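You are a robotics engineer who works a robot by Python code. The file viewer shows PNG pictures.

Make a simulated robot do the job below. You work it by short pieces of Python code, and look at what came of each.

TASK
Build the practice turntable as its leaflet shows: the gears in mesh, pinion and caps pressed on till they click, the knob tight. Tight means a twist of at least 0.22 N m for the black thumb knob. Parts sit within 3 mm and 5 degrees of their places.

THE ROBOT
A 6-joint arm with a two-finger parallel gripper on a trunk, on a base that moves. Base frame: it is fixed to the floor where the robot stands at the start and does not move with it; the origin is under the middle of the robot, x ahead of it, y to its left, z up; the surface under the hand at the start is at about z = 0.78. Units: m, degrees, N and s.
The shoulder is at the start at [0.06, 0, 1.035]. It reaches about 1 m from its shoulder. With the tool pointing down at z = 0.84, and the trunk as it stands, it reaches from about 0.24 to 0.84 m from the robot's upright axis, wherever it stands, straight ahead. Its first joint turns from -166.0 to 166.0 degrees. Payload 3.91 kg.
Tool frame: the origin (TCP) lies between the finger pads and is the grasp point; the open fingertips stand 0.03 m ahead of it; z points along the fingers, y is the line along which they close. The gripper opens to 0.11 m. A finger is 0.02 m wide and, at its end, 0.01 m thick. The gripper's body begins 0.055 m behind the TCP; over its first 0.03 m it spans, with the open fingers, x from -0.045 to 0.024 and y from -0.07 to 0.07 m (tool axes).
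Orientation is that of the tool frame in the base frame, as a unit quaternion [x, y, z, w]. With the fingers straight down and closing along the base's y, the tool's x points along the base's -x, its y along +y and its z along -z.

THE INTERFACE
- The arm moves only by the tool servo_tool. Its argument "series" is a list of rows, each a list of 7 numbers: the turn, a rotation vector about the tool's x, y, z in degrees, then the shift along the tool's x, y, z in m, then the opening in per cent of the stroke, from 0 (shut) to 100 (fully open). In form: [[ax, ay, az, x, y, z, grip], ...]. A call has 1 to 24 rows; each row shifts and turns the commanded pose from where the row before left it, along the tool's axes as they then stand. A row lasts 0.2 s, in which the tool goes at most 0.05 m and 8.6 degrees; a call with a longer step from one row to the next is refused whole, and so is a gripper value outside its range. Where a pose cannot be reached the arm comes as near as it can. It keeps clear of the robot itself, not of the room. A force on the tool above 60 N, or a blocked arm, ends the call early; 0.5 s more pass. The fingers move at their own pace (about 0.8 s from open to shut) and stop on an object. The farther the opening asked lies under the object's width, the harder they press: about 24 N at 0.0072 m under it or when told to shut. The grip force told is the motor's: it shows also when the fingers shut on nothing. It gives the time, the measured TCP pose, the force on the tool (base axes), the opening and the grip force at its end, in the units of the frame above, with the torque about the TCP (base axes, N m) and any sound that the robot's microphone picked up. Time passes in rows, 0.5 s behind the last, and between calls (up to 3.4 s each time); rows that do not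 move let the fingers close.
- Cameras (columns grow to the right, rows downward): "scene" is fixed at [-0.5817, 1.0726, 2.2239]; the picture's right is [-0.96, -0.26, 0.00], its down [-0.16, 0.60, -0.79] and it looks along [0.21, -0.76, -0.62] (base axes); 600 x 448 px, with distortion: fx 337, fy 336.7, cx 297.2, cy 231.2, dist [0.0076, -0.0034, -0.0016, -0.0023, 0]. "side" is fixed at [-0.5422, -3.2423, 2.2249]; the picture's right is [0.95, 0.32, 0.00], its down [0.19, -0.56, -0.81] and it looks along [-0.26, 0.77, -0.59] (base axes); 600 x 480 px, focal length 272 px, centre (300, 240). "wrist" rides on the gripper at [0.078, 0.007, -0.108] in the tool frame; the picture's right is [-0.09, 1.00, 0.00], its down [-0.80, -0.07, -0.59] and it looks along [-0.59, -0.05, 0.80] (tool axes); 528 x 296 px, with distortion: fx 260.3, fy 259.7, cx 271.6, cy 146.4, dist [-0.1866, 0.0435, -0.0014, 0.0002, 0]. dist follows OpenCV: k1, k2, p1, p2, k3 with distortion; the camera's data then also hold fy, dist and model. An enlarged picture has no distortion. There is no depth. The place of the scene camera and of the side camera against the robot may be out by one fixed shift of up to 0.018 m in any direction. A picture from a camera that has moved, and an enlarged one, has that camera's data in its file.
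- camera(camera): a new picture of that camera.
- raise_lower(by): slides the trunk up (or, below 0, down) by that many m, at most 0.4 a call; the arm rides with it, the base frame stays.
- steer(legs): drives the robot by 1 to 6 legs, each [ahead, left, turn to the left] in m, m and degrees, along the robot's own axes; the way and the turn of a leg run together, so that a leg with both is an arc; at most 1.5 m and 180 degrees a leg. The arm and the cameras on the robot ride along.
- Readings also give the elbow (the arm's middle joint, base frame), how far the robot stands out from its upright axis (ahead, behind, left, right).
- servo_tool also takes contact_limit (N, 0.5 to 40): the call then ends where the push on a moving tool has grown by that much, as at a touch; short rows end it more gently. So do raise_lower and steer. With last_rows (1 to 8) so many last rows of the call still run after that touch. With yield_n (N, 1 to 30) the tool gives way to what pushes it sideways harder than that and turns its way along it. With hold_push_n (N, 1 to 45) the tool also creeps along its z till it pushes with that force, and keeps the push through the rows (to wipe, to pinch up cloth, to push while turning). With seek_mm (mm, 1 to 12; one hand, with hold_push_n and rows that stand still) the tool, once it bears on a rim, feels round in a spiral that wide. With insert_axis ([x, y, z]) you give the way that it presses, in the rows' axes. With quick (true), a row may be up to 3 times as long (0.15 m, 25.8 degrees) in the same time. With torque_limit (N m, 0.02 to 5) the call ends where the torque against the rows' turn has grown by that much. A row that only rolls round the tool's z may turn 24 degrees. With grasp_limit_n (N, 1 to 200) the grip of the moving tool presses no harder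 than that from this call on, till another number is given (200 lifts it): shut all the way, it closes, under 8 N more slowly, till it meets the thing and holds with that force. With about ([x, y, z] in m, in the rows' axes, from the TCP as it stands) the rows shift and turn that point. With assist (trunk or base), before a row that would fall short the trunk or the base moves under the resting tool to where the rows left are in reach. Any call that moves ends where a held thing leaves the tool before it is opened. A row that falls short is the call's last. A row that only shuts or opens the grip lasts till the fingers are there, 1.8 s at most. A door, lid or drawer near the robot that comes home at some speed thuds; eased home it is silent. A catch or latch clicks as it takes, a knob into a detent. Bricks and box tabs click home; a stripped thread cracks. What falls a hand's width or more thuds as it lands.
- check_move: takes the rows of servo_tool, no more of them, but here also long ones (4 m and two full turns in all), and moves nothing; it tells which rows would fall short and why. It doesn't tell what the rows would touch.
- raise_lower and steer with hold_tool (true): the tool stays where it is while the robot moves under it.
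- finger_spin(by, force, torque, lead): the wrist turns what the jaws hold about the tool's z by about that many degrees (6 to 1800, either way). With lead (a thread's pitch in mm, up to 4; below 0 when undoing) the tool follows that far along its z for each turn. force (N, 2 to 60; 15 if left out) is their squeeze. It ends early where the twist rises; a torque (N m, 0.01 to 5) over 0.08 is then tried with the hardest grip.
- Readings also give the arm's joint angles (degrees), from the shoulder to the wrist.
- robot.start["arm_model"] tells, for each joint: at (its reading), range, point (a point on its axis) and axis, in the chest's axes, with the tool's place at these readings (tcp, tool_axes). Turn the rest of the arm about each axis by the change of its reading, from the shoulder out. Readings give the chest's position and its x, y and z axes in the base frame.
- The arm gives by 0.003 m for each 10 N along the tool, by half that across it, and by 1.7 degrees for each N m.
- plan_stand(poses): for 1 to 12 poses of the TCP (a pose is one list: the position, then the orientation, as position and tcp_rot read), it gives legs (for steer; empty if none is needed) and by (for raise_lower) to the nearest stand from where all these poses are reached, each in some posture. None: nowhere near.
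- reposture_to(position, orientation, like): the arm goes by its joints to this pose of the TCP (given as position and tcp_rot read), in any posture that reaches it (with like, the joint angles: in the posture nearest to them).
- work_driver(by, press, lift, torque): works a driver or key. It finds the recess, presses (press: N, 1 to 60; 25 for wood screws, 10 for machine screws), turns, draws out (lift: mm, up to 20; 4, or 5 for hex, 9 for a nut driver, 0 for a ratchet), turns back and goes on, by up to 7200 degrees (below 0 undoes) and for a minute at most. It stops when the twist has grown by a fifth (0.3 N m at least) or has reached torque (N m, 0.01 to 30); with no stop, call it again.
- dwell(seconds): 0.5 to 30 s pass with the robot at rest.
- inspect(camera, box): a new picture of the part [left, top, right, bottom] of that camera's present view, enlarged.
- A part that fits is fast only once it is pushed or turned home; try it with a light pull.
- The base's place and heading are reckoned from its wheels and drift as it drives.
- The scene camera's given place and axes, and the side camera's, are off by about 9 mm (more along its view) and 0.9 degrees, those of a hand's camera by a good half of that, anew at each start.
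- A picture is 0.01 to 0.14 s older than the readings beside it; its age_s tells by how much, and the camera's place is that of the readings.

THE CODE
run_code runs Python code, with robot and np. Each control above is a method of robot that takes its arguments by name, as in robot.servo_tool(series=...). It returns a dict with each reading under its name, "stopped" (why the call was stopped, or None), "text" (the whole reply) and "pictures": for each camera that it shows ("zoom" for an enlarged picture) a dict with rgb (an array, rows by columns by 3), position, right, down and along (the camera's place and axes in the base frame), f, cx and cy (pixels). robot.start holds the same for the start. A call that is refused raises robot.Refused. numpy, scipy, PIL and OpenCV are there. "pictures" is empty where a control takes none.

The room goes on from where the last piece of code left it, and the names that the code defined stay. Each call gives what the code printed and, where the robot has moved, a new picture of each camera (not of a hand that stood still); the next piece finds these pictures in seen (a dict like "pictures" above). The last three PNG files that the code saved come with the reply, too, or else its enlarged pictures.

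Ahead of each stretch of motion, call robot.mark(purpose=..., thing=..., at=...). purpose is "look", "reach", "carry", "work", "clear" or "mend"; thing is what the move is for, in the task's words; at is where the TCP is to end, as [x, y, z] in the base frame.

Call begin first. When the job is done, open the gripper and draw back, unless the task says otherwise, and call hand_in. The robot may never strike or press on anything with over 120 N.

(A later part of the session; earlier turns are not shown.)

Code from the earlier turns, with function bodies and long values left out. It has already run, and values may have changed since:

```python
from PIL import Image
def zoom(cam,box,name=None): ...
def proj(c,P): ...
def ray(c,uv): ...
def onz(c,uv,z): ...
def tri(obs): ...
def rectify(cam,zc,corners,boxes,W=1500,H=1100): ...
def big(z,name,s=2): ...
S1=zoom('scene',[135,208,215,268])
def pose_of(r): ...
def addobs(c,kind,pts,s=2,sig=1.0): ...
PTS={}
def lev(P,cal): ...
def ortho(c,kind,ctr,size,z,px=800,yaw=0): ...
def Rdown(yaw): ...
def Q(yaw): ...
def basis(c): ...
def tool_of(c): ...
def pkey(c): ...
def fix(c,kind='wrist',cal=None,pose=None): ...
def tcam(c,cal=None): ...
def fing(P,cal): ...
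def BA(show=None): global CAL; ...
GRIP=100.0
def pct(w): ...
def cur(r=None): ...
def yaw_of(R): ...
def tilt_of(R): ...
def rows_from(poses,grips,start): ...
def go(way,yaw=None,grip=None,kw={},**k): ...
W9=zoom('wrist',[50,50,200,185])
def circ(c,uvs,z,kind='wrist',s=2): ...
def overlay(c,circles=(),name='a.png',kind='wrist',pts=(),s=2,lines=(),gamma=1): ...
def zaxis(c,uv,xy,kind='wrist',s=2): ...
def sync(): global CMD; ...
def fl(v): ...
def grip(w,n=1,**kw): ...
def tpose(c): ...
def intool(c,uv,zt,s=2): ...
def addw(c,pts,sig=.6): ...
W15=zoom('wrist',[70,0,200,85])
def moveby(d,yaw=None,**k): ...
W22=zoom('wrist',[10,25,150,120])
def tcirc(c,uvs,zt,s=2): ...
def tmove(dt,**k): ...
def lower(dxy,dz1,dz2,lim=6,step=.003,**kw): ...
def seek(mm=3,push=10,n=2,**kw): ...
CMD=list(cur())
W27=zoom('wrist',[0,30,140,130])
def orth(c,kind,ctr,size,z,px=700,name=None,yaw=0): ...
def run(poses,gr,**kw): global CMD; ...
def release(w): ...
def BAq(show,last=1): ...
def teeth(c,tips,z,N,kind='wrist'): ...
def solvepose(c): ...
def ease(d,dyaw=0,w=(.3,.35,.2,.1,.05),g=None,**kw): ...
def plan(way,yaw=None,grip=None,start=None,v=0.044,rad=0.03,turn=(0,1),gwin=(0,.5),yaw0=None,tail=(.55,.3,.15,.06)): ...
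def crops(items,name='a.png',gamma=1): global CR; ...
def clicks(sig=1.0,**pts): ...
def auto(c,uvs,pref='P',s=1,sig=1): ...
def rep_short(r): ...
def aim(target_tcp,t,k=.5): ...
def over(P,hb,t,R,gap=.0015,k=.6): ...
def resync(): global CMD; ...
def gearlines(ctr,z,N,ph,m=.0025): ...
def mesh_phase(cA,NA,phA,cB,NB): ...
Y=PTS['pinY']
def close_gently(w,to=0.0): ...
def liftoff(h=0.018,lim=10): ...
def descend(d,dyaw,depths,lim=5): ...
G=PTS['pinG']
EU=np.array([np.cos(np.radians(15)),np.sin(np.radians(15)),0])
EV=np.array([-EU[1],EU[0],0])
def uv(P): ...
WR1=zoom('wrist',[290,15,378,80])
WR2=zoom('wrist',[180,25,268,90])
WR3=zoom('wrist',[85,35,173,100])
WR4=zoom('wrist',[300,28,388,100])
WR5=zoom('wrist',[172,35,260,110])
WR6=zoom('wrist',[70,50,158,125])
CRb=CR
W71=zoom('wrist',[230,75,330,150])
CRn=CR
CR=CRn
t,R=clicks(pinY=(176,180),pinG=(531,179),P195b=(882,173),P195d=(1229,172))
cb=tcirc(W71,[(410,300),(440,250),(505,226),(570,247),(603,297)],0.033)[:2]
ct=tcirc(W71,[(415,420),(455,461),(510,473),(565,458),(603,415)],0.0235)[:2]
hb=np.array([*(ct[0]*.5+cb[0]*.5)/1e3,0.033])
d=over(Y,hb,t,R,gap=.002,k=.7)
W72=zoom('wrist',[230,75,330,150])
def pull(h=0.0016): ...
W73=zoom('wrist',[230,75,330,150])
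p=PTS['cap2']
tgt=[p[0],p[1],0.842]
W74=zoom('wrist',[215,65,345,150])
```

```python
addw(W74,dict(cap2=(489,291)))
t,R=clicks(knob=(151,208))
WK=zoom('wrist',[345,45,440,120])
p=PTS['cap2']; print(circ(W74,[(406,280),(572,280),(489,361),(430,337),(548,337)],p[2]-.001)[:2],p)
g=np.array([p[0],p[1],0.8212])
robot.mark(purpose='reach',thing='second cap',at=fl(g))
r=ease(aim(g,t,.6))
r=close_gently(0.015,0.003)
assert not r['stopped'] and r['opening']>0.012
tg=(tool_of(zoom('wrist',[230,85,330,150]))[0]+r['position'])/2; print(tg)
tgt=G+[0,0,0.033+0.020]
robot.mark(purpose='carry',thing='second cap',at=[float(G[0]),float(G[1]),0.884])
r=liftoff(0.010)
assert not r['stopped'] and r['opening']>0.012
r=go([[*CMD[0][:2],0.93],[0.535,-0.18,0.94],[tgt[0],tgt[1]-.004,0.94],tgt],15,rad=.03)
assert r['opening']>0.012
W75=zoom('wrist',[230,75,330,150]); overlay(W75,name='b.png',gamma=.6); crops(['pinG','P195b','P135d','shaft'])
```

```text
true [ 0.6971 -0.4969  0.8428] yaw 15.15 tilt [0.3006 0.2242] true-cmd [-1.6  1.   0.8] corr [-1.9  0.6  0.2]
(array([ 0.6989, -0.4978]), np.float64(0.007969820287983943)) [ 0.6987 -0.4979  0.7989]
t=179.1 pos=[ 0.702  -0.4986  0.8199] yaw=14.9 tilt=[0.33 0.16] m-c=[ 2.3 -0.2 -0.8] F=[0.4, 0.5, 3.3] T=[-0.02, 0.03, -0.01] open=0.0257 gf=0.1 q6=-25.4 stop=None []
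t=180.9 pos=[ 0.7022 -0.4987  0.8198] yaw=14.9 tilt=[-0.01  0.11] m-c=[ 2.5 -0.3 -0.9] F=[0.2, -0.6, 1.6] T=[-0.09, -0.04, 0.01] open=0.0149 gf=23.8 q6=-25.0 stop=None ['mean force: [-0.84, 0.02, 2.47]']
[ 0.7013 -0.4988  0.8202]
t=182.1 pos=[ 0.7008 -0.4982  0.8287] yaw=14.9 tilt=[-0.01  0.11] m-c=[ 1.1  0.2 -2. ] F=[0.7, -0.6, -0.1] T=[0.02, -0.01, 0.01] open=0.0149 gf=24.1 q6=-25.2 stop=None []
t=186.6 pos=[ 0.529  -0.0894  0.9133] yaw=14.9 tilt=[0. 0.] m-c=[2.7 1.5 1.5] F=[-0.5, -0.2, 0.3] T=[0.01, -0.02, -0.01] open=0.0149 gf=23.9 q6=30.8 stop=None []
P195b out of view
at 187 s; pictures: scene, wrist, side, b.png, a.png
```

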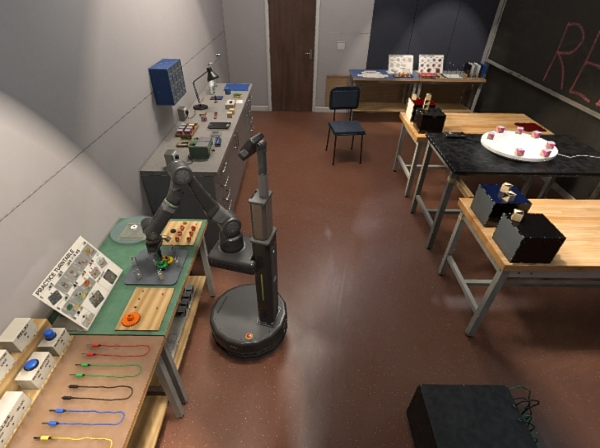

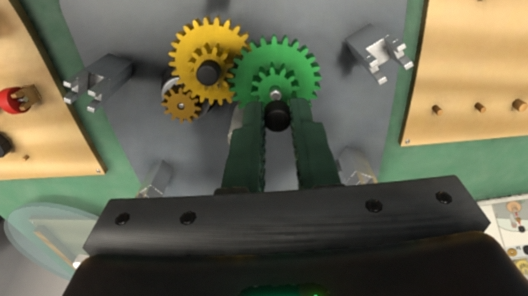

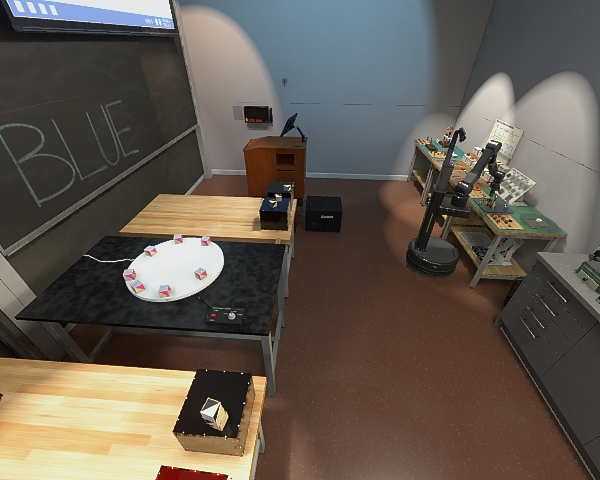

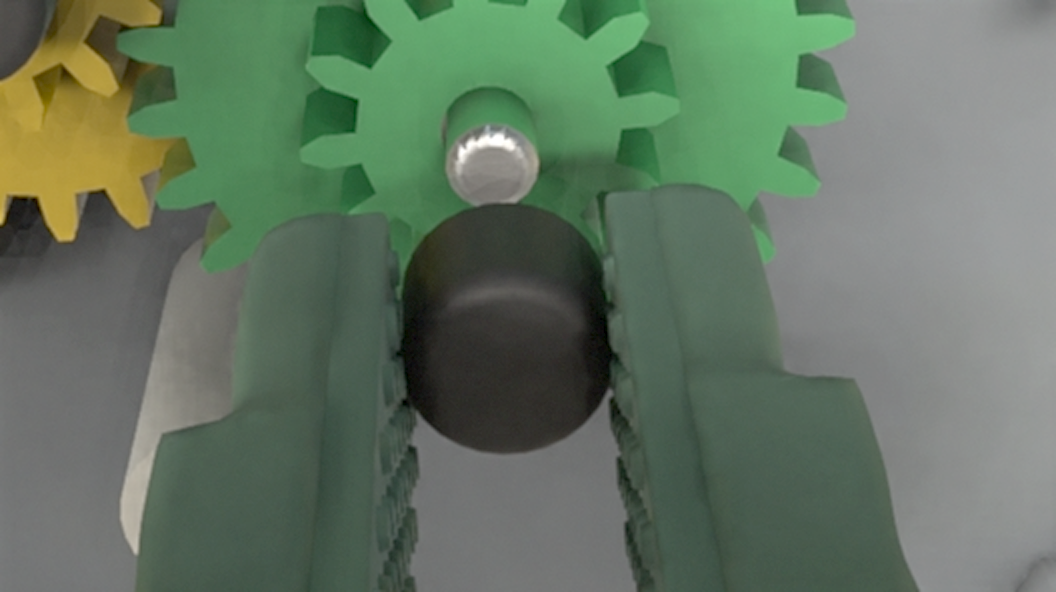

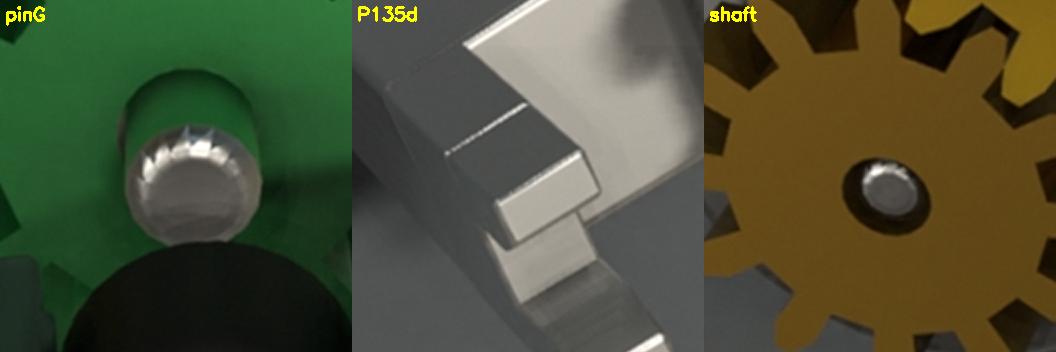

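```python
t,R=clicks(pinG=(194,196),P135d=(548,197),shaft=(889,190))
cb=tcirc(W75,[(405,275),(438,227),(503,203),(568,224),(603,275)],0.032)[:2]; ct=tcirc(W75,[(413,402),(452,441),(508,454),(565,438),(603,395)],0.0225)[:2]; print(cb,ct)
hb=np.array([*(ct[0]*.5+cb[0]*.5)/1e3,0.0325]); print('need',(G-(t+R@hb))*1e3)
d=over(G,hb,t,R,gap=.002,k=.8); print(d*1e3)
robot.mark(purpose='work',thing='second cap',at=[float(G[0]),float(G[1]),0.884])
r=ease(d,w=(.3,.3,.25,.15))
r=seek(2.5,20); resync()
if 'snap' in r['text']: r=pull(0.0025)
W76=zoom('wrist',[230,75,330,150]); overlay(W76,name='b.png',gamma=.6,s=1); big(zoom('scene',[140,250,180,280]),'a.png',1)
```

```text
true [ 0.5274 -0.09    0.9123] yaw 15.11 tilt [-0.0724 -0.0219] true-cmd [1.1 0.9 0.5] corr [-0.5 -1.  -1. ]
(array([ 0.87, -0.06]), np.float64(7.88)) (array([-0.05, -0.11]), np.float64(7.63))
need [ -0.7113  -0.728  -20.9748]
[ -0.4861  -0.5421 -18.9748]
t=187.7 pos=[ 0.5264 -0.0897  0.8911] yaw=14.9 tilt=[0. 0.] m-c=[ 0.6  1.8 -1.7] F=[0.9, -0.8, 0.4] T=[-0.02, -0.01, -0.03] open=0.0149 gf=24.2 q6=31.0 stop=None []
t=192.3 pos=[ 0.5272 -0.0915  0.8833] yaw=15.2 tilt=[0.55 0.19] m-c=[0.  0.  0.7] F=[-0.6, -1.5, 2.4] T=[-0.03, 0.01, 0.01] open=0.0149 gf=23.8 q6=31.2 stop=stopped in row 2: it sank and bears again, or is held from two sides; the commanded pose is now the measured one ['mean force: [1.56, -1.31, 7.17]', 'the tool went since the first touch: [0.0001, -0.0005, -0.0017]', 'heard: snap']
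t=193.2 pos=[ 0.5273 -0.0916  0.8833] yaw=15.2 tilt=[0.33 0.16] m-c=[ 0.5 -0.9 -3.3] F=[-3.9, -0.7, -4.5] T=[0.0, 0.09, 0.02] open=0.0149 gf=23.9 q6=30.8 stop=None ['mean force: [-4.65, -0.51, -4.47]']
at 193 s; pictures: scene, wrist, side, b.png, a.png
```

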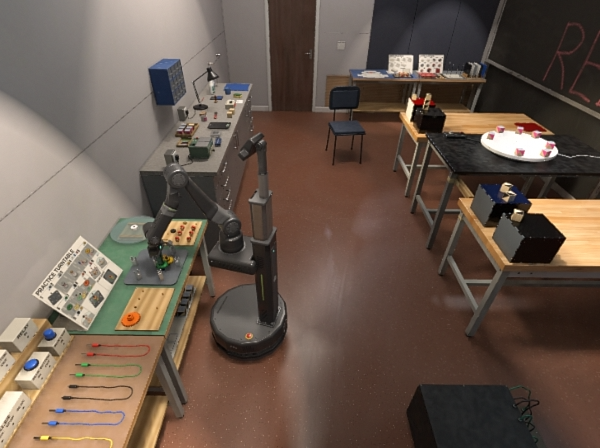

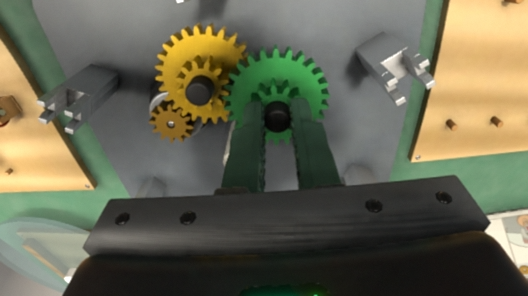

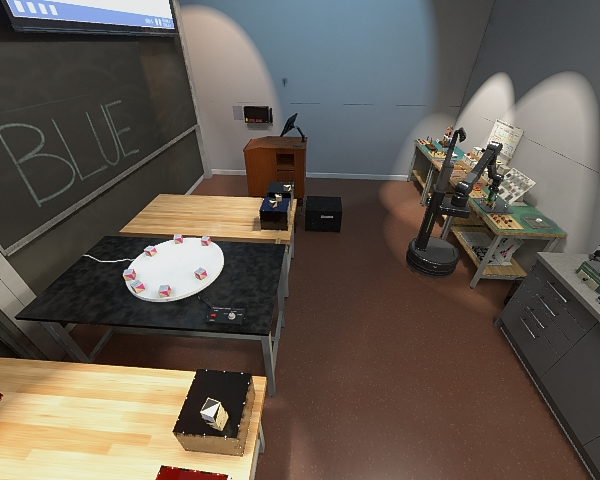

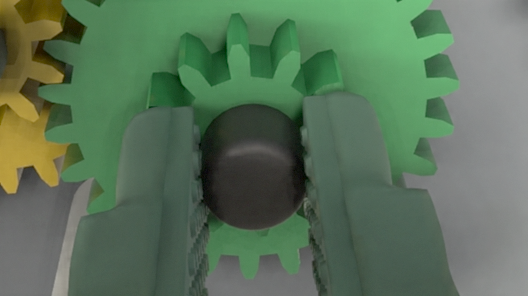

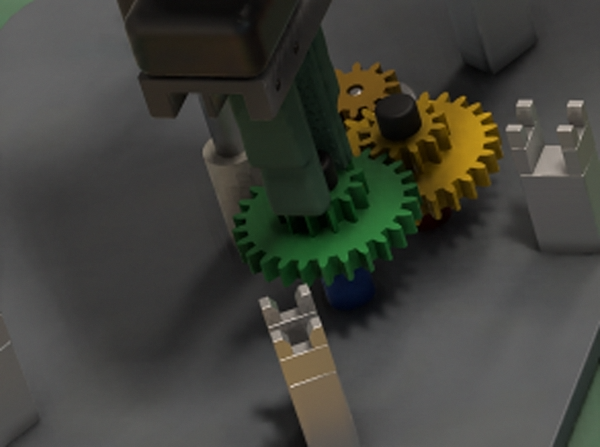

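```python
robot.mark(purpose='clear',thing='second cap',at=[0.527,-0.091,0.92])
r=grip(0.026)
W77=zoom('wrist',[215,60,345,160])
p=PTS['orange']; tgt=[p[0],p[1],0.860]
robot.mark(purpose='reach',thing='orange gear',at=fl(tgt))
r=go([[*CMD[0][:2],0.93],[p[0]+.001,p[1]-.008,0.915],tgt],15,0.044,gwin=(.3,1),rad=.03)
W78=zoom('wrist',[185,20,375,165]); big(W78,'b.png'); crops(['orange','B3','B1'],gamma=.8)
```

```text
t=194.4 pos=[ 0.5286 -0.0911  0.8838] yaw=15.2 tilt=[0.34 0.05] m-c=[ 1.8 -0.4 -2.8] F=[-0.2, -0.9, 0.5] T=[-0.03, 0.03, -0.01] open=0.0261 gf=0.1 q6=30.8 stop=None ['mean force: [-0.52, 0.23, -0.54]']
t=197.5 pos=[0.483  0.2688 0.8578] yaw=15.2 tilt=[0.21 0.14] m-c=[ 2.4  0.6 -2.2] F=[0.0, 0.3, -0.7] T=[0.0, 0.01, 0.04] open=0.044 gf=0.1 q6=55.2 stop=None []
at 198 s; pictures: scene, wrist, side, b.png, a.png
```

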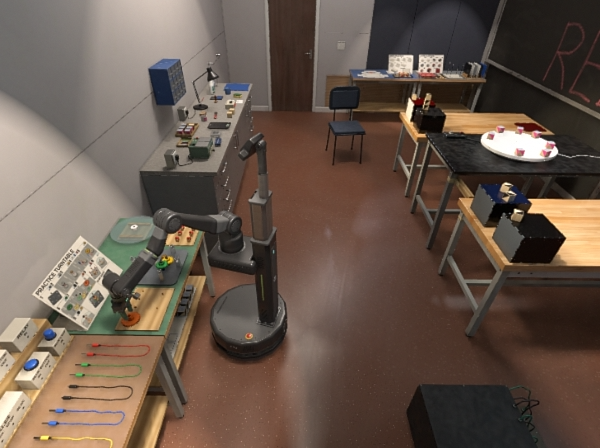

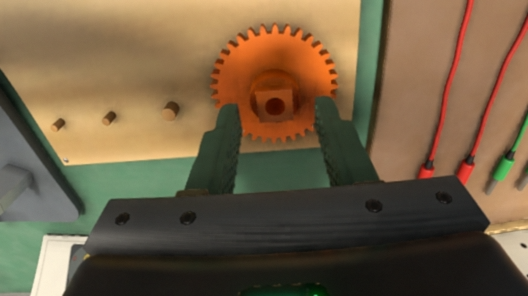

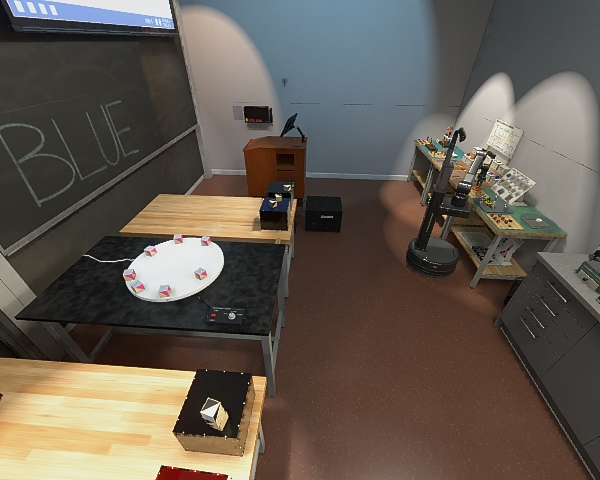

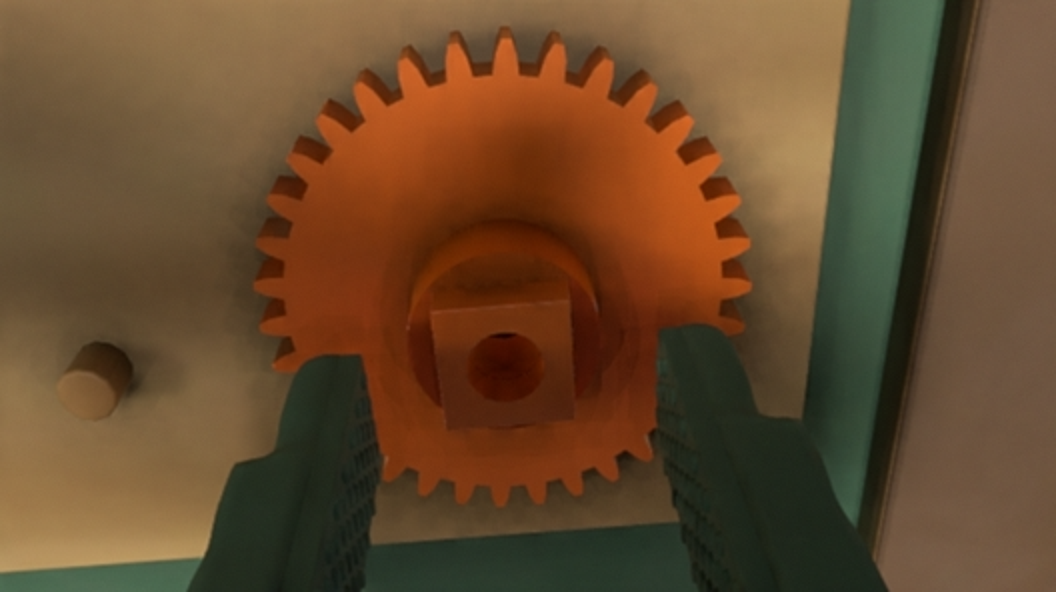

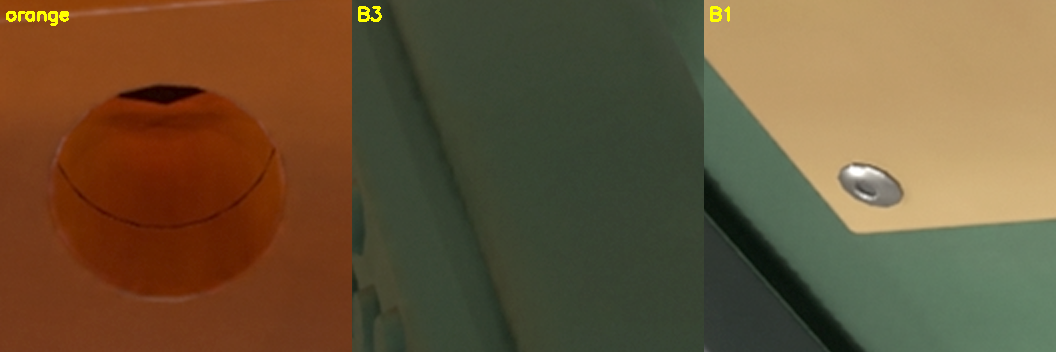

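```python
t,R=clicks(orange=(167,192),B1=(869,186))
ot=[(505,40),(556,44),(607,59),(653,84),(691,118),(721,157),(740,199),(750,244),(752,288),(744,329),(452,44),(401,59),(355,83),(317,117),(287,158),(267,201),(257,245),(254,289),(260,331),(388,481),(423,496),(462,505),(501,507),(540,504),(577,495),(613,481),(648,461)]
for N in (33,34,35,36): print(N,teeth(W78,ot,0.798,N))
p=PTS['orange']
print('hub base',circ(W78,[(415,285),(450,237),(504,219),(560,236),(592,280)],0.798)[:2])
for z in (.811,.813,.815): print('hub top',z,circ(W78,[(407,335),(599,325),(425,392),(585,388),(510,428)],z)[:2])
overlay(W77,name='a.png',gamma=.6)
```

```text
true [0.4819 0.2695 0.8588] yaw 15.25 tilt [0.1535 0.1601] true-cmd [ 1.3  1.4 -1.2] corr [-0.4  0.4 -0.9]
33 (array([0.4809, 0.2683]), np.float64(0.04477383542896849), np.float64(5.003604852428483), np.float64(0.270207560460957))
34 (array([0.4809, 0.2683]), np.float64(0.04477383542896849), np.float64(9.959445847706412), np.float64(0.9682064048595186))
35 (array([0.4809, 0.2683]), np.float64(0.04477383542896849), np.float64(7.744071178129294), np.float64(0.03844473997741829))
36 (array([0.4809, 0.2683]), np.float64(0.04477383542896849), np.float64(0.32203162610612973), np.float64(0.13908820864360327))
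hub base (array([0.4812, 0.2686]), np.float64(0.016644068564531475))
hub top 0.811 (array([0.482 , 0.2684]), np.float64(0.016612596684459694))
hub top 0.813 (array([0.481 , 0.2681]), np.float64(0.016396920070370566))
hub top 0.815 (array([0.48  , 0.2679]), np.float64(0.01618124345630014))
at 198 s; pictures: a.png
```

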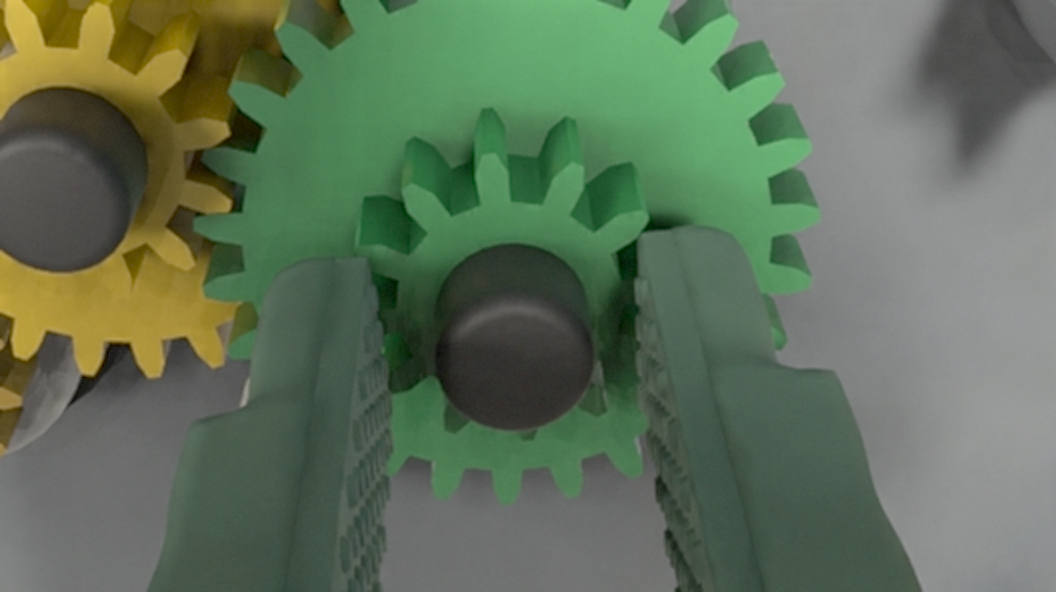

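```python
gs=teeth(W77,[(489,154),(576,164),(645,213),(408,185),(357,250)],0.8515,12); print(gs)
C=PTS['pinC']; needO=mesh_phase(G,12,gs[2],C,34); print('needO',needO)
g=np.array([p[0],p[1],0.8328])
robot.mark(purpose='reach',thing='orange gear',at=fl(g))
r=ease(aim(g,t,.9))
r=close_gently(0.033,0.02)
assert not r['stopped'] and 0.028<r['opening']<0.035
tg=(tool_of(zoom('wrist',[230,85,330,150]))[0]+r['position'])/2; print(tg)
robot.mark(purpose='carry',thing='orange gear',at=[float(C[0]),float(C[1]),0.886])
r=liftoff()
W79=zoom('wrist',[185,20,375,175]); big(W79,'a.png')
```

```text
(array([ 0.5255, -0.0914]), np.float64(0.017015642965233883), np.float64(17.78795932011506), np.float64(0.9945737800638568))
needO 3.765120711053777
t=198.8 pos=[0.4817 0.2672 0.8333] yaw=15.1 tilt=[0.21 0.14] m-c=[ 2.2  0.3 -0.6] F=[-0.7, -0.6, 0.3] T=[0.04, 0.02, -0.02] open=0.044 gf=0.1 q6=55.2 stop=None []
t=200.4 pos=[0.4816 0.2671 0.8334] yaw=15.2 tilt=[0. 0.] m-c=[ 2.1  0.2 -0.5] F=[-0.9, 0.6, 0.1] T=[0.02, -0.01, -0.02] open=0.0323 gf=23.9 q6=55.2 stop=None ['mean force: [-0.03, 0.02, 0.02]']
[0.4813 0.2677 0.8333]
t=202.0 pos=[0.4816 0.2659 0.8503] yaw=15.2 tilt=[ 0.02 -0.11] m-c=[ 2.1 -1.  -1.6] F=[0.3, 0.0, -0.5] T=[0.01, 0.03, 0.01] open=0.0323 gf=23.6 q6=55.1 stop=None []
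at 202 s; pictures: scene, wrist, side, a.png
```

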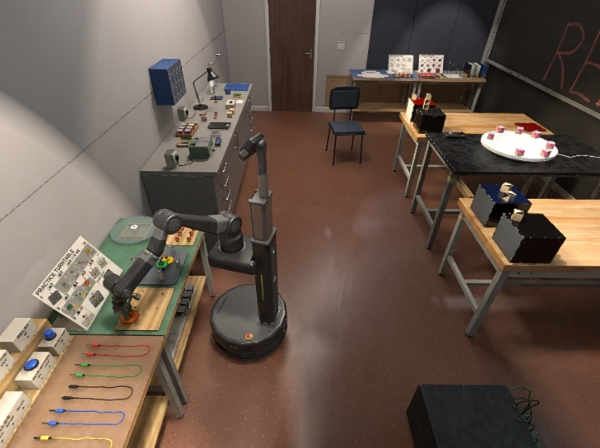

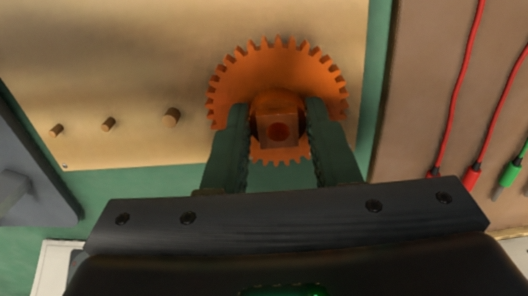

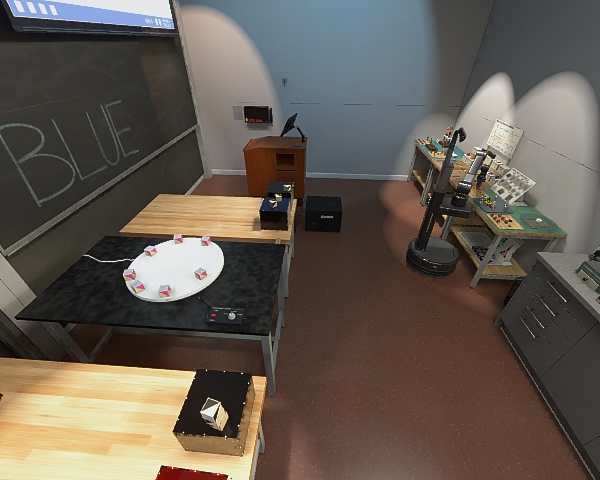

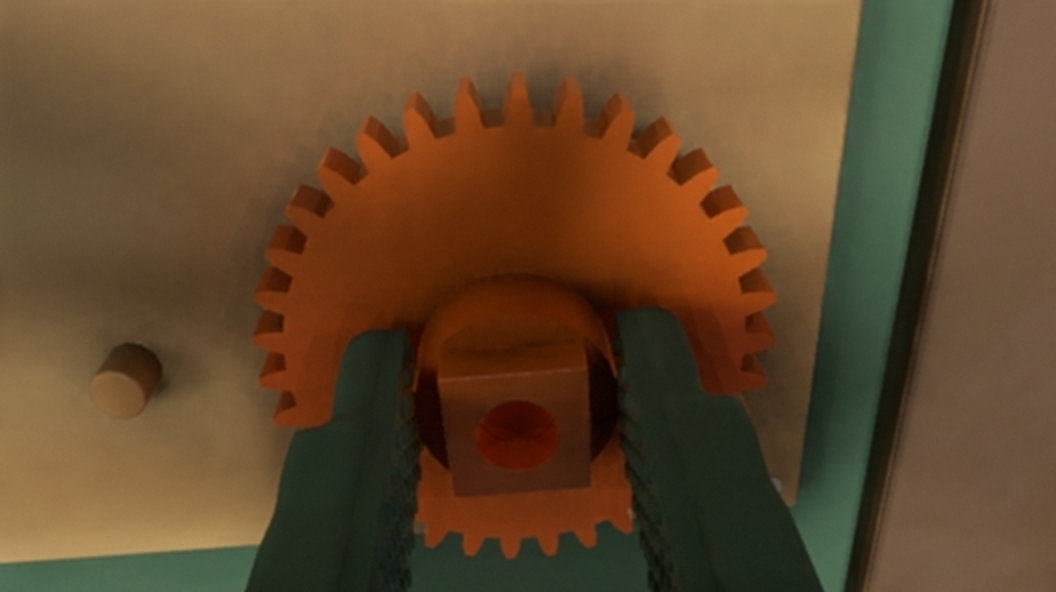

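```python
CMD[0]=CMD[0]+[0.0014,0.0002,-0.001]
ot=[(518,88),(572,93),(626,108),(674,133),(715,168),(745,209),(766,254),(775,300),(775,345),(766,386),(462,92),(408,107),(359,132),(319,167),(287,208),(266,254),(255,300),(254,346),(260,388),(430,547),(469,555),(510,558),(551,554),(590,546)]
h=intool(W79,[(517,436)],0.0116)[0]; print('hole',h)
for zt in (.0345,.0355): print(zt,tcirc(W79,ot,zt)[:2])
t,R=tpose(W79); ph=teeth(W79,ot,t[2]-0.0353,34); print(ph,yaw_of(R))
relO=ph[2]-yaw_of(R); yw=15+(needO-relO-15+5.294)%10.588-5.294; print('yaw',yw)
hb=np.array([h[0],h[1],0.0453])
tgt=C+[0,0,0.014]-Rdown(yw)@hb
r=go([[*CMD[0][:2],0.95],[tgt[0]-.004,tgt[1]+.015,1.0],tgt],yw,rad=.04,turn=(.3,.8))
assert r['opening']>0.03
W80=zoom('wrist',[185,20,375,175]); big(W80,'b.png',1); crops(['A1','B1','shaft','P255c','P75a','P255a'])
```

```text
hole [-0.0005 -0.0002  0.0116]
0.0345 (array([-0.24, -0.03]), np.float64(44.5))
0.0355 (array([-0.79, -0.05]), np.float64(44.81))
(array([0.4823, 0.2671]), np.float64(0.04476450598997239), np.float64(9.897909929720207), np.float64(0.9240626350489511)) 15.191354391608783
yaw 19.646565172942353
t=205.6 pos=[ 0.5804 -0.1119  0.9653] yaw=19.5 tilt=[-0.13  0.09] m-c=[ 0.4 -1.3 -0.6] F=[1.1, 0.0, -0.9] T=[0.04, 0.02, -0.02] open=0.0323 gf=23.5 q6=19.4 stop=None []
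P255a out of view
at 206 s; pictures: scene, wrist, side, b.png, a.png
```

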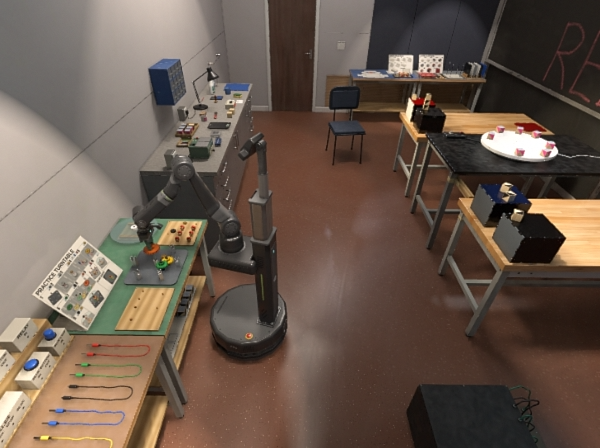

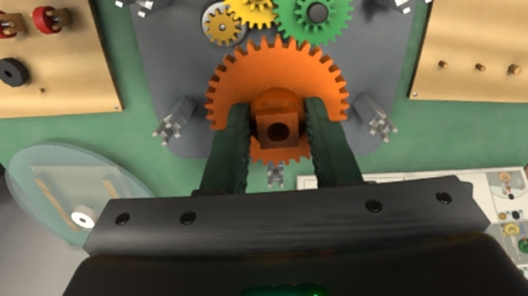

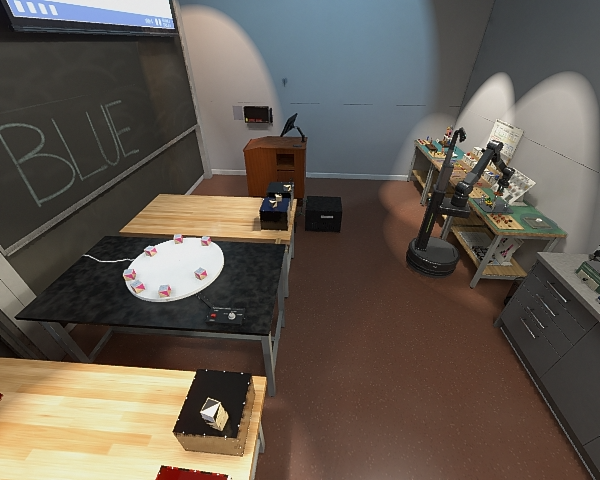

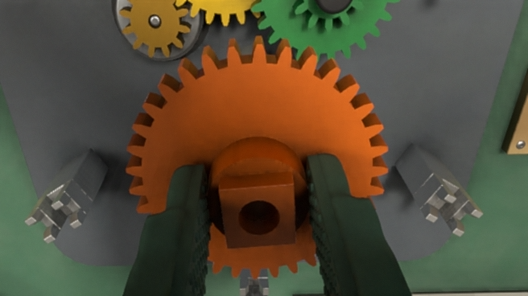

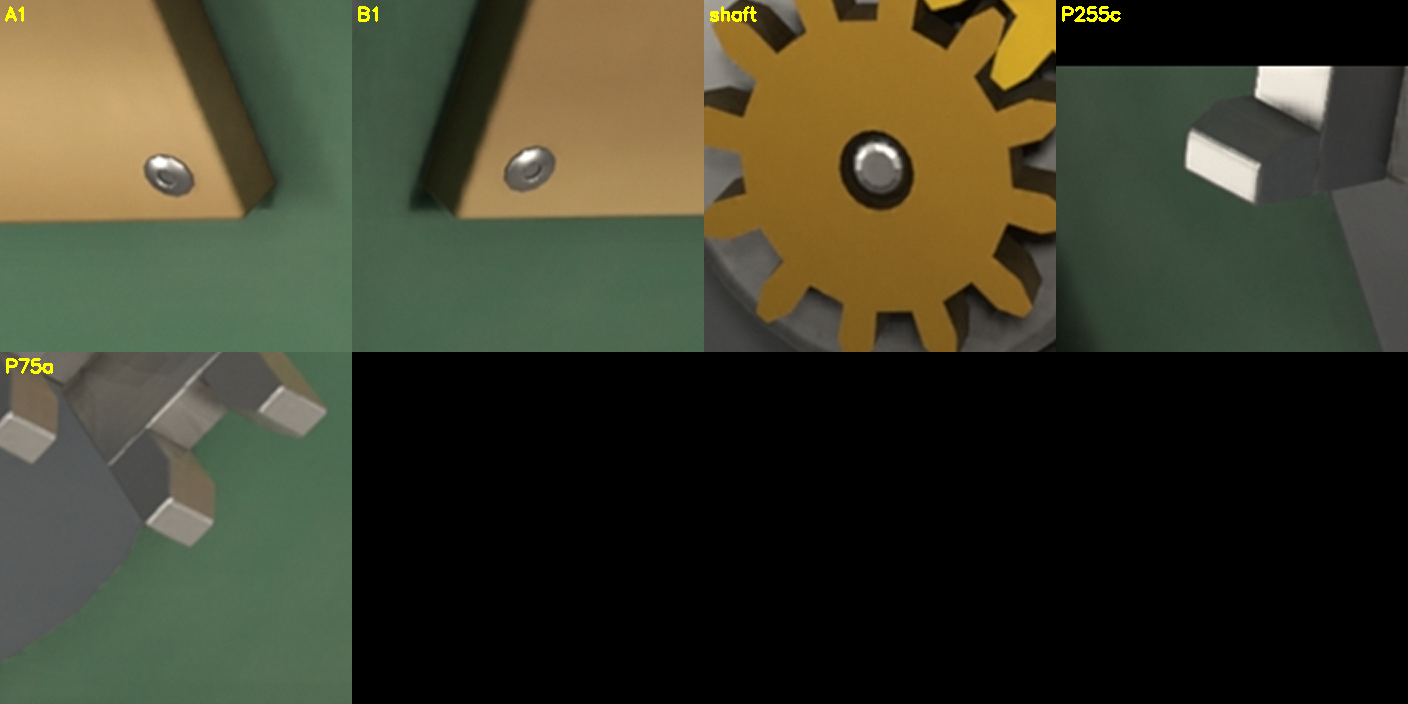

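```python
t,R=clicks(A1=(168,176),B1=(531,169),shaft=(877,168),P255c=(1223,167),P75a=(180,522))
WP=[zoom('wrist',[130,85,218,150]),zoom('wrist',[335,85,423,150]),zoom('wrist',[232,150,320,200])]
dy=(needO-relO-yaw_of(R)+5.294)%10.588-5.294; print(dy,'need',(C-(t+R@hb))*1e3)
d=over(C,hb,t,R,k=.8); print(d*1e3)
r=descend(d,dy,[.003,.008,.013,.016,.018,.020,.025,.03,.035,.04,.045,.05,.054,.057,.059,.063,.066,.068,.070,.072],lim=6)
big(zoom('scene',[130,240,185,285]),'a.png',1)
Image.fromarray(np.concatenate([w['rgb'] for w in WP],1)).save('b.png')
```

```text
true [ 0.5801 -0.1112  0.9659] yaw 19.5 tilt [0.0217 0.2126] true-cmd [ 0.2 -0.6  0. ] corr [ 0.8  0.1 -0.5]
0.1513233349725276 need [ -0.1958   0.4076 -14.002 ]
[ -0.1601   0.2928 -12.502 ]
t=210.6 pos=[ 0.5803 -0.111   0.8843] yaw=19.8 tilt=[-0.02  0.11] m-c=[ 0.5 -0.7  0. ] F=[-0.1, -0.9, 0.0] T=[-0.09, -0.03, -0.01] open=0.0323 gf=23.8 q6=19.1 stop=stopped in row 22: the force on the tool changed by as much as was asked; the commanded pose now lies on the row's line, as far along as the tool got []
at 211 s; pictures: scene, wrist, side, a.png, b.png
```

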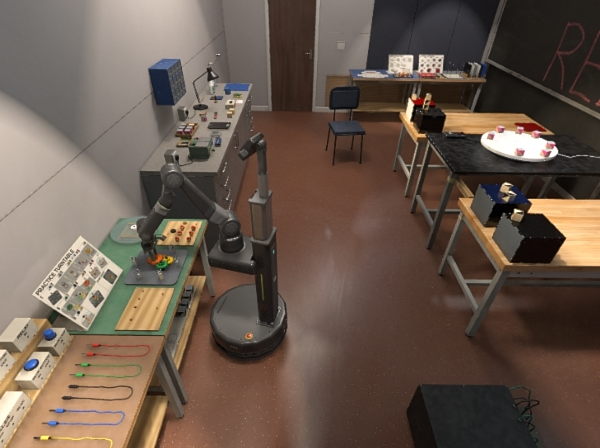

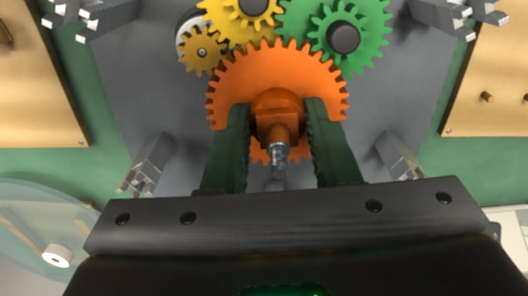

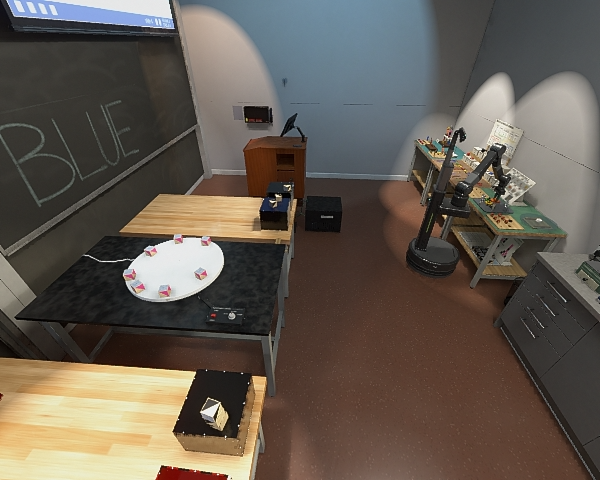

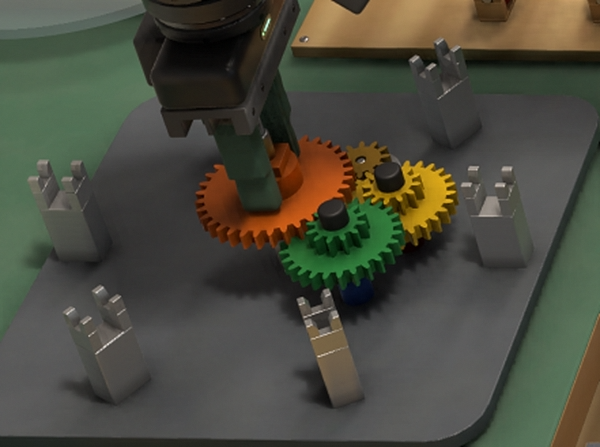

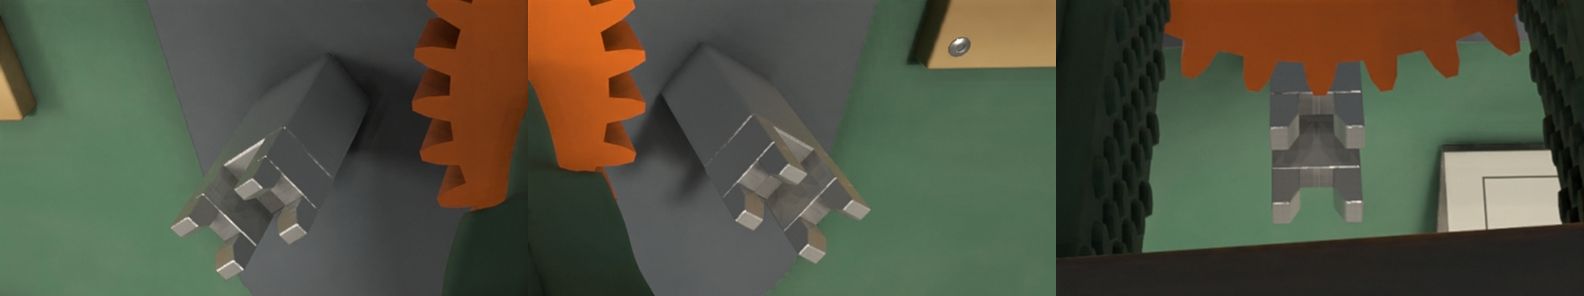

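```python
resync_needed=False
print(auto(WP[0],[(248,188),(293,235),(184,228),(230,270)]),auto(WP[1],[(264,174),(220,221),(329,211),(284,254)]),auto(WP[2],[(225,143),(299,143),(225,216),(299,216)]))
Image.fromarray(np.concatenate([np.concatenate([w['rgb'] for w in (WR3,WR2,WR1)],1),np.concatenate([w['rgb'] for w in (WR6,WR5,WR4)],1)],0)).save('a.png')
BAq([f'P{a}{k}' for a in (15,75,135,195,255,315) for k in 'abcd']+['pinC'])
C=PTS['pinC']
for a in (15,75,135,195,255,315):
    m=np.mean([PTS[f'P{a}{k}'] for k in 'abcd'],0); d=m-C; print(a,m,np.hypot(*d[:2]),np.degrees(np.arctan2(d[1],d[0])))
```

```text
['P315b', 'P315d', 'P315a', 'P315c'] ['P75d', 'P75b', 'P75c', 'P75a'] ['P15b', 'P15d', 'P15a', 'P15c']
wrist mount (tool mm) [ 0.023  -5.0738  1.657 ] [0.0182 0.4038 0.3322] sd [0.2482 0.4741 0.6973] [0.0781 0.0649 0.0548] cost 69.5
P135d [ 0.4919 -0.0318  0.8583] sd [0.6 0.7 1.6] wr0.4 wr0.3 wr0.3
P195a [ 0.4452 -0.1394  0.859 ] sd [0.3 0.3 0.9] wr0.8 wr0.1 wr0.8 wr0.8
P195b [ 0.4645 -0.1343  0.8589] sd [0.3 0.2 0.8] wr0.3 wr0.4 wr0.3 wr1.1 wr0.2 wr0.2 wr0.2 wr0.2 wr0.6 wr0.4
P195c [ 0.4488 -0.1534  0.8589] sd [0.3 0.3 0.9] wr0.3 wr0.6 wr0.6 wr0.4 wr0.1 wr0.6
P195d [ 0.4682 -0.1482  0.859 ] sd [0.3 0.2 0.8] wr0.2 wr0.9 wr0.2 wr0.2 wr0.6 wr0.3 wr0.4 wr0.5
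P255c [ 0.5519 -0.2456  0.8591] sd [0.3 0.4 0.9] wr0.5 wr0.3 wr0.7 wr0.3 wr0.1 wr0.3
P315a [ 0.6738 -0.2133  0.8583] sd [2.9 1.6 3.9] wr0.3 wr0.3
P315b [ 0.6628 -0.2007  0.8532] sd [2.6 1.3 3.8] wr0.1 wr0.1
P315c [ 0.6813 -0.2022  0.8614] sd [2.9 1.3 3.7] wr0.3 wr0.3
P315d [ 0.6685 -0.1884  0.86  ] sd [2.6 1.1 3.6] wr0.6 wr0.6
P75a [0.6224 0.0202 0.8602] sd [0.6 0.7 1.1] wr0.3 wr0.4 wr0.0 wr0.2 wr0.1
P75b [0.6181 0.0016 0.8589] sd [1.2 1.2 2.3] wr0.0 wr0.0
P75c [0.6089 0.0245 0.8597] sd [1.  1.4 2.2] wr0.5 wr0.5
P75d [0.6038 0.0048 0.8596] sd [1.  1.2 2.3] wr0.5 wr0.5
pinC [ 0.5806 -0.1105  0.9068] sd [0.3 0.2 0.8] sc0.8 sc0.6 si1.0 wr0.7 wr0.5 wr0.1 wr0.4 wr0.2 wr0.1 wr0.3 wr0.2 wr0.1

15 [ 0.7045 -0.0774  0.8591] 0.1283271467844671 14.968205477344908
75 [0.6133 0.0128 0.8596] 0.127585141127258 75.12812880046502
135 [ 0.4901 -0.0199  0.8589] 0.12808431603758016 134.96230136632755
195 [ 0.4567 -0.1438  0.859 ] 0.12828885738888346 -164.96658641288062
255 [ 0.5476 -0.2342  0.8592] 0.1279648242823909 -104.92080805642313
315 [ 0.6716 -0.2012  0.8582] 0.12843004475858902 -44.87670239458349
at 211 s; pictures: a.png
```

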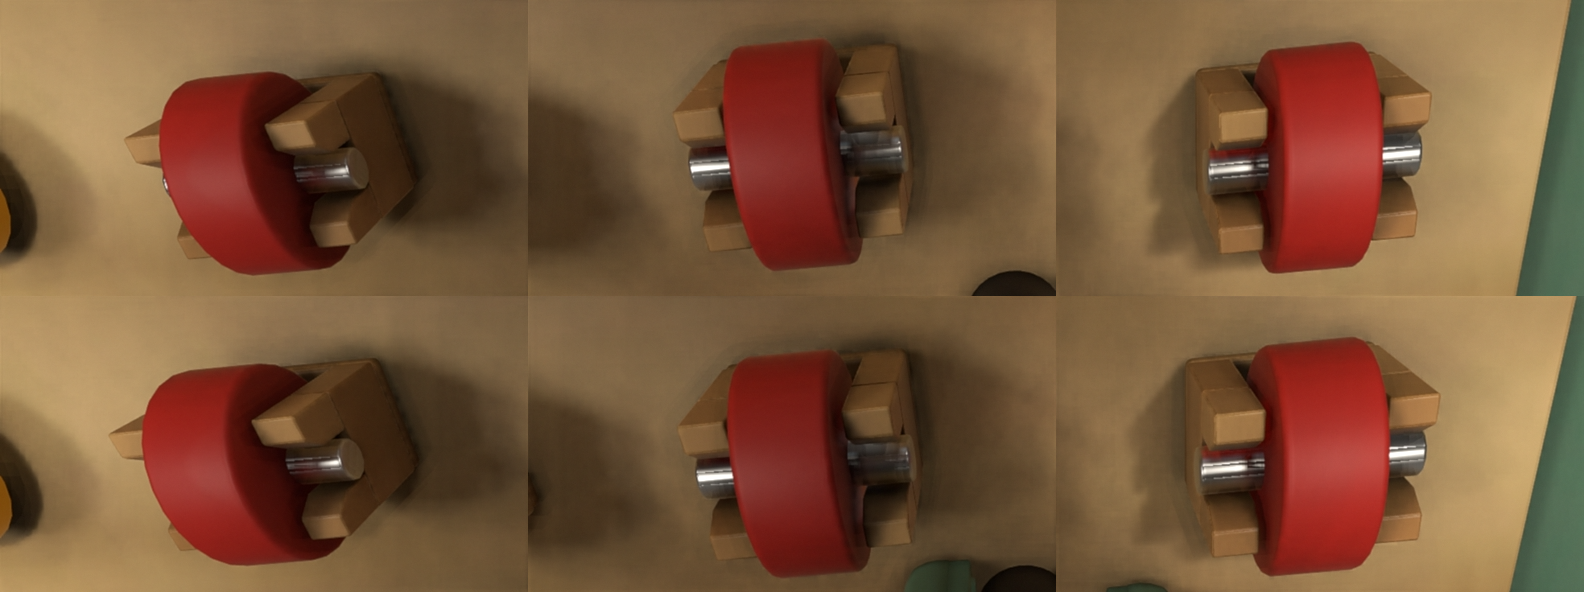

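```python
def T(*o): 
    P,res=tri([(fix(c,k),np.array(u,float)) for c,k,u in o]); return uv(P),res
w='wrist'
print('R1+',T((WR1,w,(364,155)),(WR4,w,(369,157)),(W9,w,(371,86)),(S1,'scene',(311,237.5))))
print('R1-',T((WR1,w,(154,171)),(WR4,w,(146,175)),(W9,w,(392,147))))
print('R2+',T((WR2,w,(375,152)),(WR5,w,(380,164)),(S1,'scene',(330,195))))
print('R3+',T((WR3,w,(357,168)),(WR6,w,(351,164)),(S1,'scene',(348.5,154))))
for c,u in((WR1,(364,155)),(WR1,(154,171)),(WR2,(375,152)),(WR2,(161,169)),(WR3,(357,168))): print(uv(onz(fix(c),[u],0.8075)[0]))
print('wheel',[uv(p) for p in onz(fix(WR1),[(260,45),(265,270),(214,160),(328,152)],0.8075)])
# fork: ideal model
for a in (15,75,135,195,255,315):
    er=np.array([np.cos(np.radians(a)),np.sin(np.radians(a)),0]); et=np.array([-er[1],er[0],0])
    PTS[f'F{a}']=np.array([C[0],C[1],0.859])+0.1281*er
    for k,(sr,st) in zip('abcd',((1,-1),(-1,-1),(1,1),(-1,1))): PTS[f'P{a}{k}']=PTS[f'F{a}']+sr*0.01*er+st*0.00722*et
print('slot floor',T((W22,w,np.array([372,386])/2),(W15,w,(176,189)),(W27,w,np.array([293,389])/2)))
print('slot corners',T((W22,w,np.array([319,367])/2),(W27,w,np.array([238,365])/2),(W15,w,(157,179))),T((W22,w,np.array([422,424])/2),(W27,w,np.array([350,425])/2),(W15,w,(193,203))))
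print(uv(PTS['F195']))
```

```text
R1+ (array([ 479.5, -481.1,  809.5]), [array([-1.3, -1.3]), array([-1. , -1.7]), array([-0.6, -0.5]), array([-0.6, -0.2])])
R1- (array([ 479.3, -508.6,  809.6]), [array([-0.6,  0.8]), array([ 0.6, -0.8]), array([-0.,  0.])])
R2+ (array([ 479.9, -541.6,  808.4]), [array([-1.7, -0.9]), array([ 1.3, -0.5]), array([-0.2, -0. ])])
R3+ (array([ 479.7, -600.9,  808.8]), [array([0.4, 0.1]), array([-0.7, -0.3]), array([-0.,  0.])])
[ 480.3 -480.2  807.5]
[ 479.8 -508.2  807.5]
[ 480.4 -541.5  807.5]
[ 480.  -570.   807.5]
[ 480.1 -601.7  807.5]
wheel [array([ 465.6, -495. ,  807.5]), array([ 495. , -492.4,  807.5]), array([ 479.1, -500.2,  807.5]), array([ 479.5, -485.1,  807.5])]
slot floor (array([ 393.9, -257.5,  848.6]), [array([-0.8,  0.9]), array([ 0.2, -0. ]), array([ 0.5, -0.9])])
slot corners (array([ 391.2, -255.1,  849. ]), [array([-0.2, -0.4]), array([-0.1,  0.1]), array([0.2, 0.3])]) (array([ 396.1, -260.9,  848.7]), [array([-0.8, -0.6]), array([-0.9, -0.9]), array([1.1, 1.3])])
[ 404.1 -257.   859. ]
at 211 s; pictures: none, as the robot has not moved
```

```python
for i,(u,v) in enumerate([(479.7,-494.8),(479.8,-555.2),(479.8,-615.2),(404.7,-495),(404.7,-555),(404.7,-615)]): PTS[f'R{i+1}']=u/1e3*EU+v/1e3*EV+[0,0,.8085]
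robot.mark(purpose='clear',thing='orange gear',at=[0.58,-0.111,0.95])
r=grip(0.042)
WO=zoom('wrist',[185,0,395,175]); big(WO,'c.png')
p=PTS['R1']; tgt=[p[0],p[1],0.863]
robot.mark(purpose='reach',thing='roller 1',at=fl(tgt))
r=go([[*CMD[0][:2],0.975],[p[0],p[1]+.004,0.94],tgt],-75,turn=(.2,.88),rad=.03)
W81=zoom('wrist',[225,60,330,150]); big(W81,'b.png'); crops(['A1','A2','knob'],gamma=.7)
```

```text
t=211.3 pos=[ 0.5807 -0.109   0.8847] yaw=19.8 tilt=[-0.11 -0.02] m-c=[0.9 1.3 0.4] F=[-0.4, 0.3, 0.4] T=[0.01, 0.02, 0.01] open=0.0421 gf=0.1 q6=19.2 stop=None ['mean force: [0.2, -0.97, -0.25]']
t=216.0 pos=[ 0.5917 -0.3534  0.8633] yaw=-74.8 tilt=[-0.11  0.23] m-c=[0.3 0.4 0.3] F=[-0.1, 0.0, 0.0] T=[0.01, 0.0, -0.03] open=0.0421 gf=0.1 q6=82.0 stop=None []
at 216 s; pictures: scene, wrist, side, c.png, b.png, a.png
```

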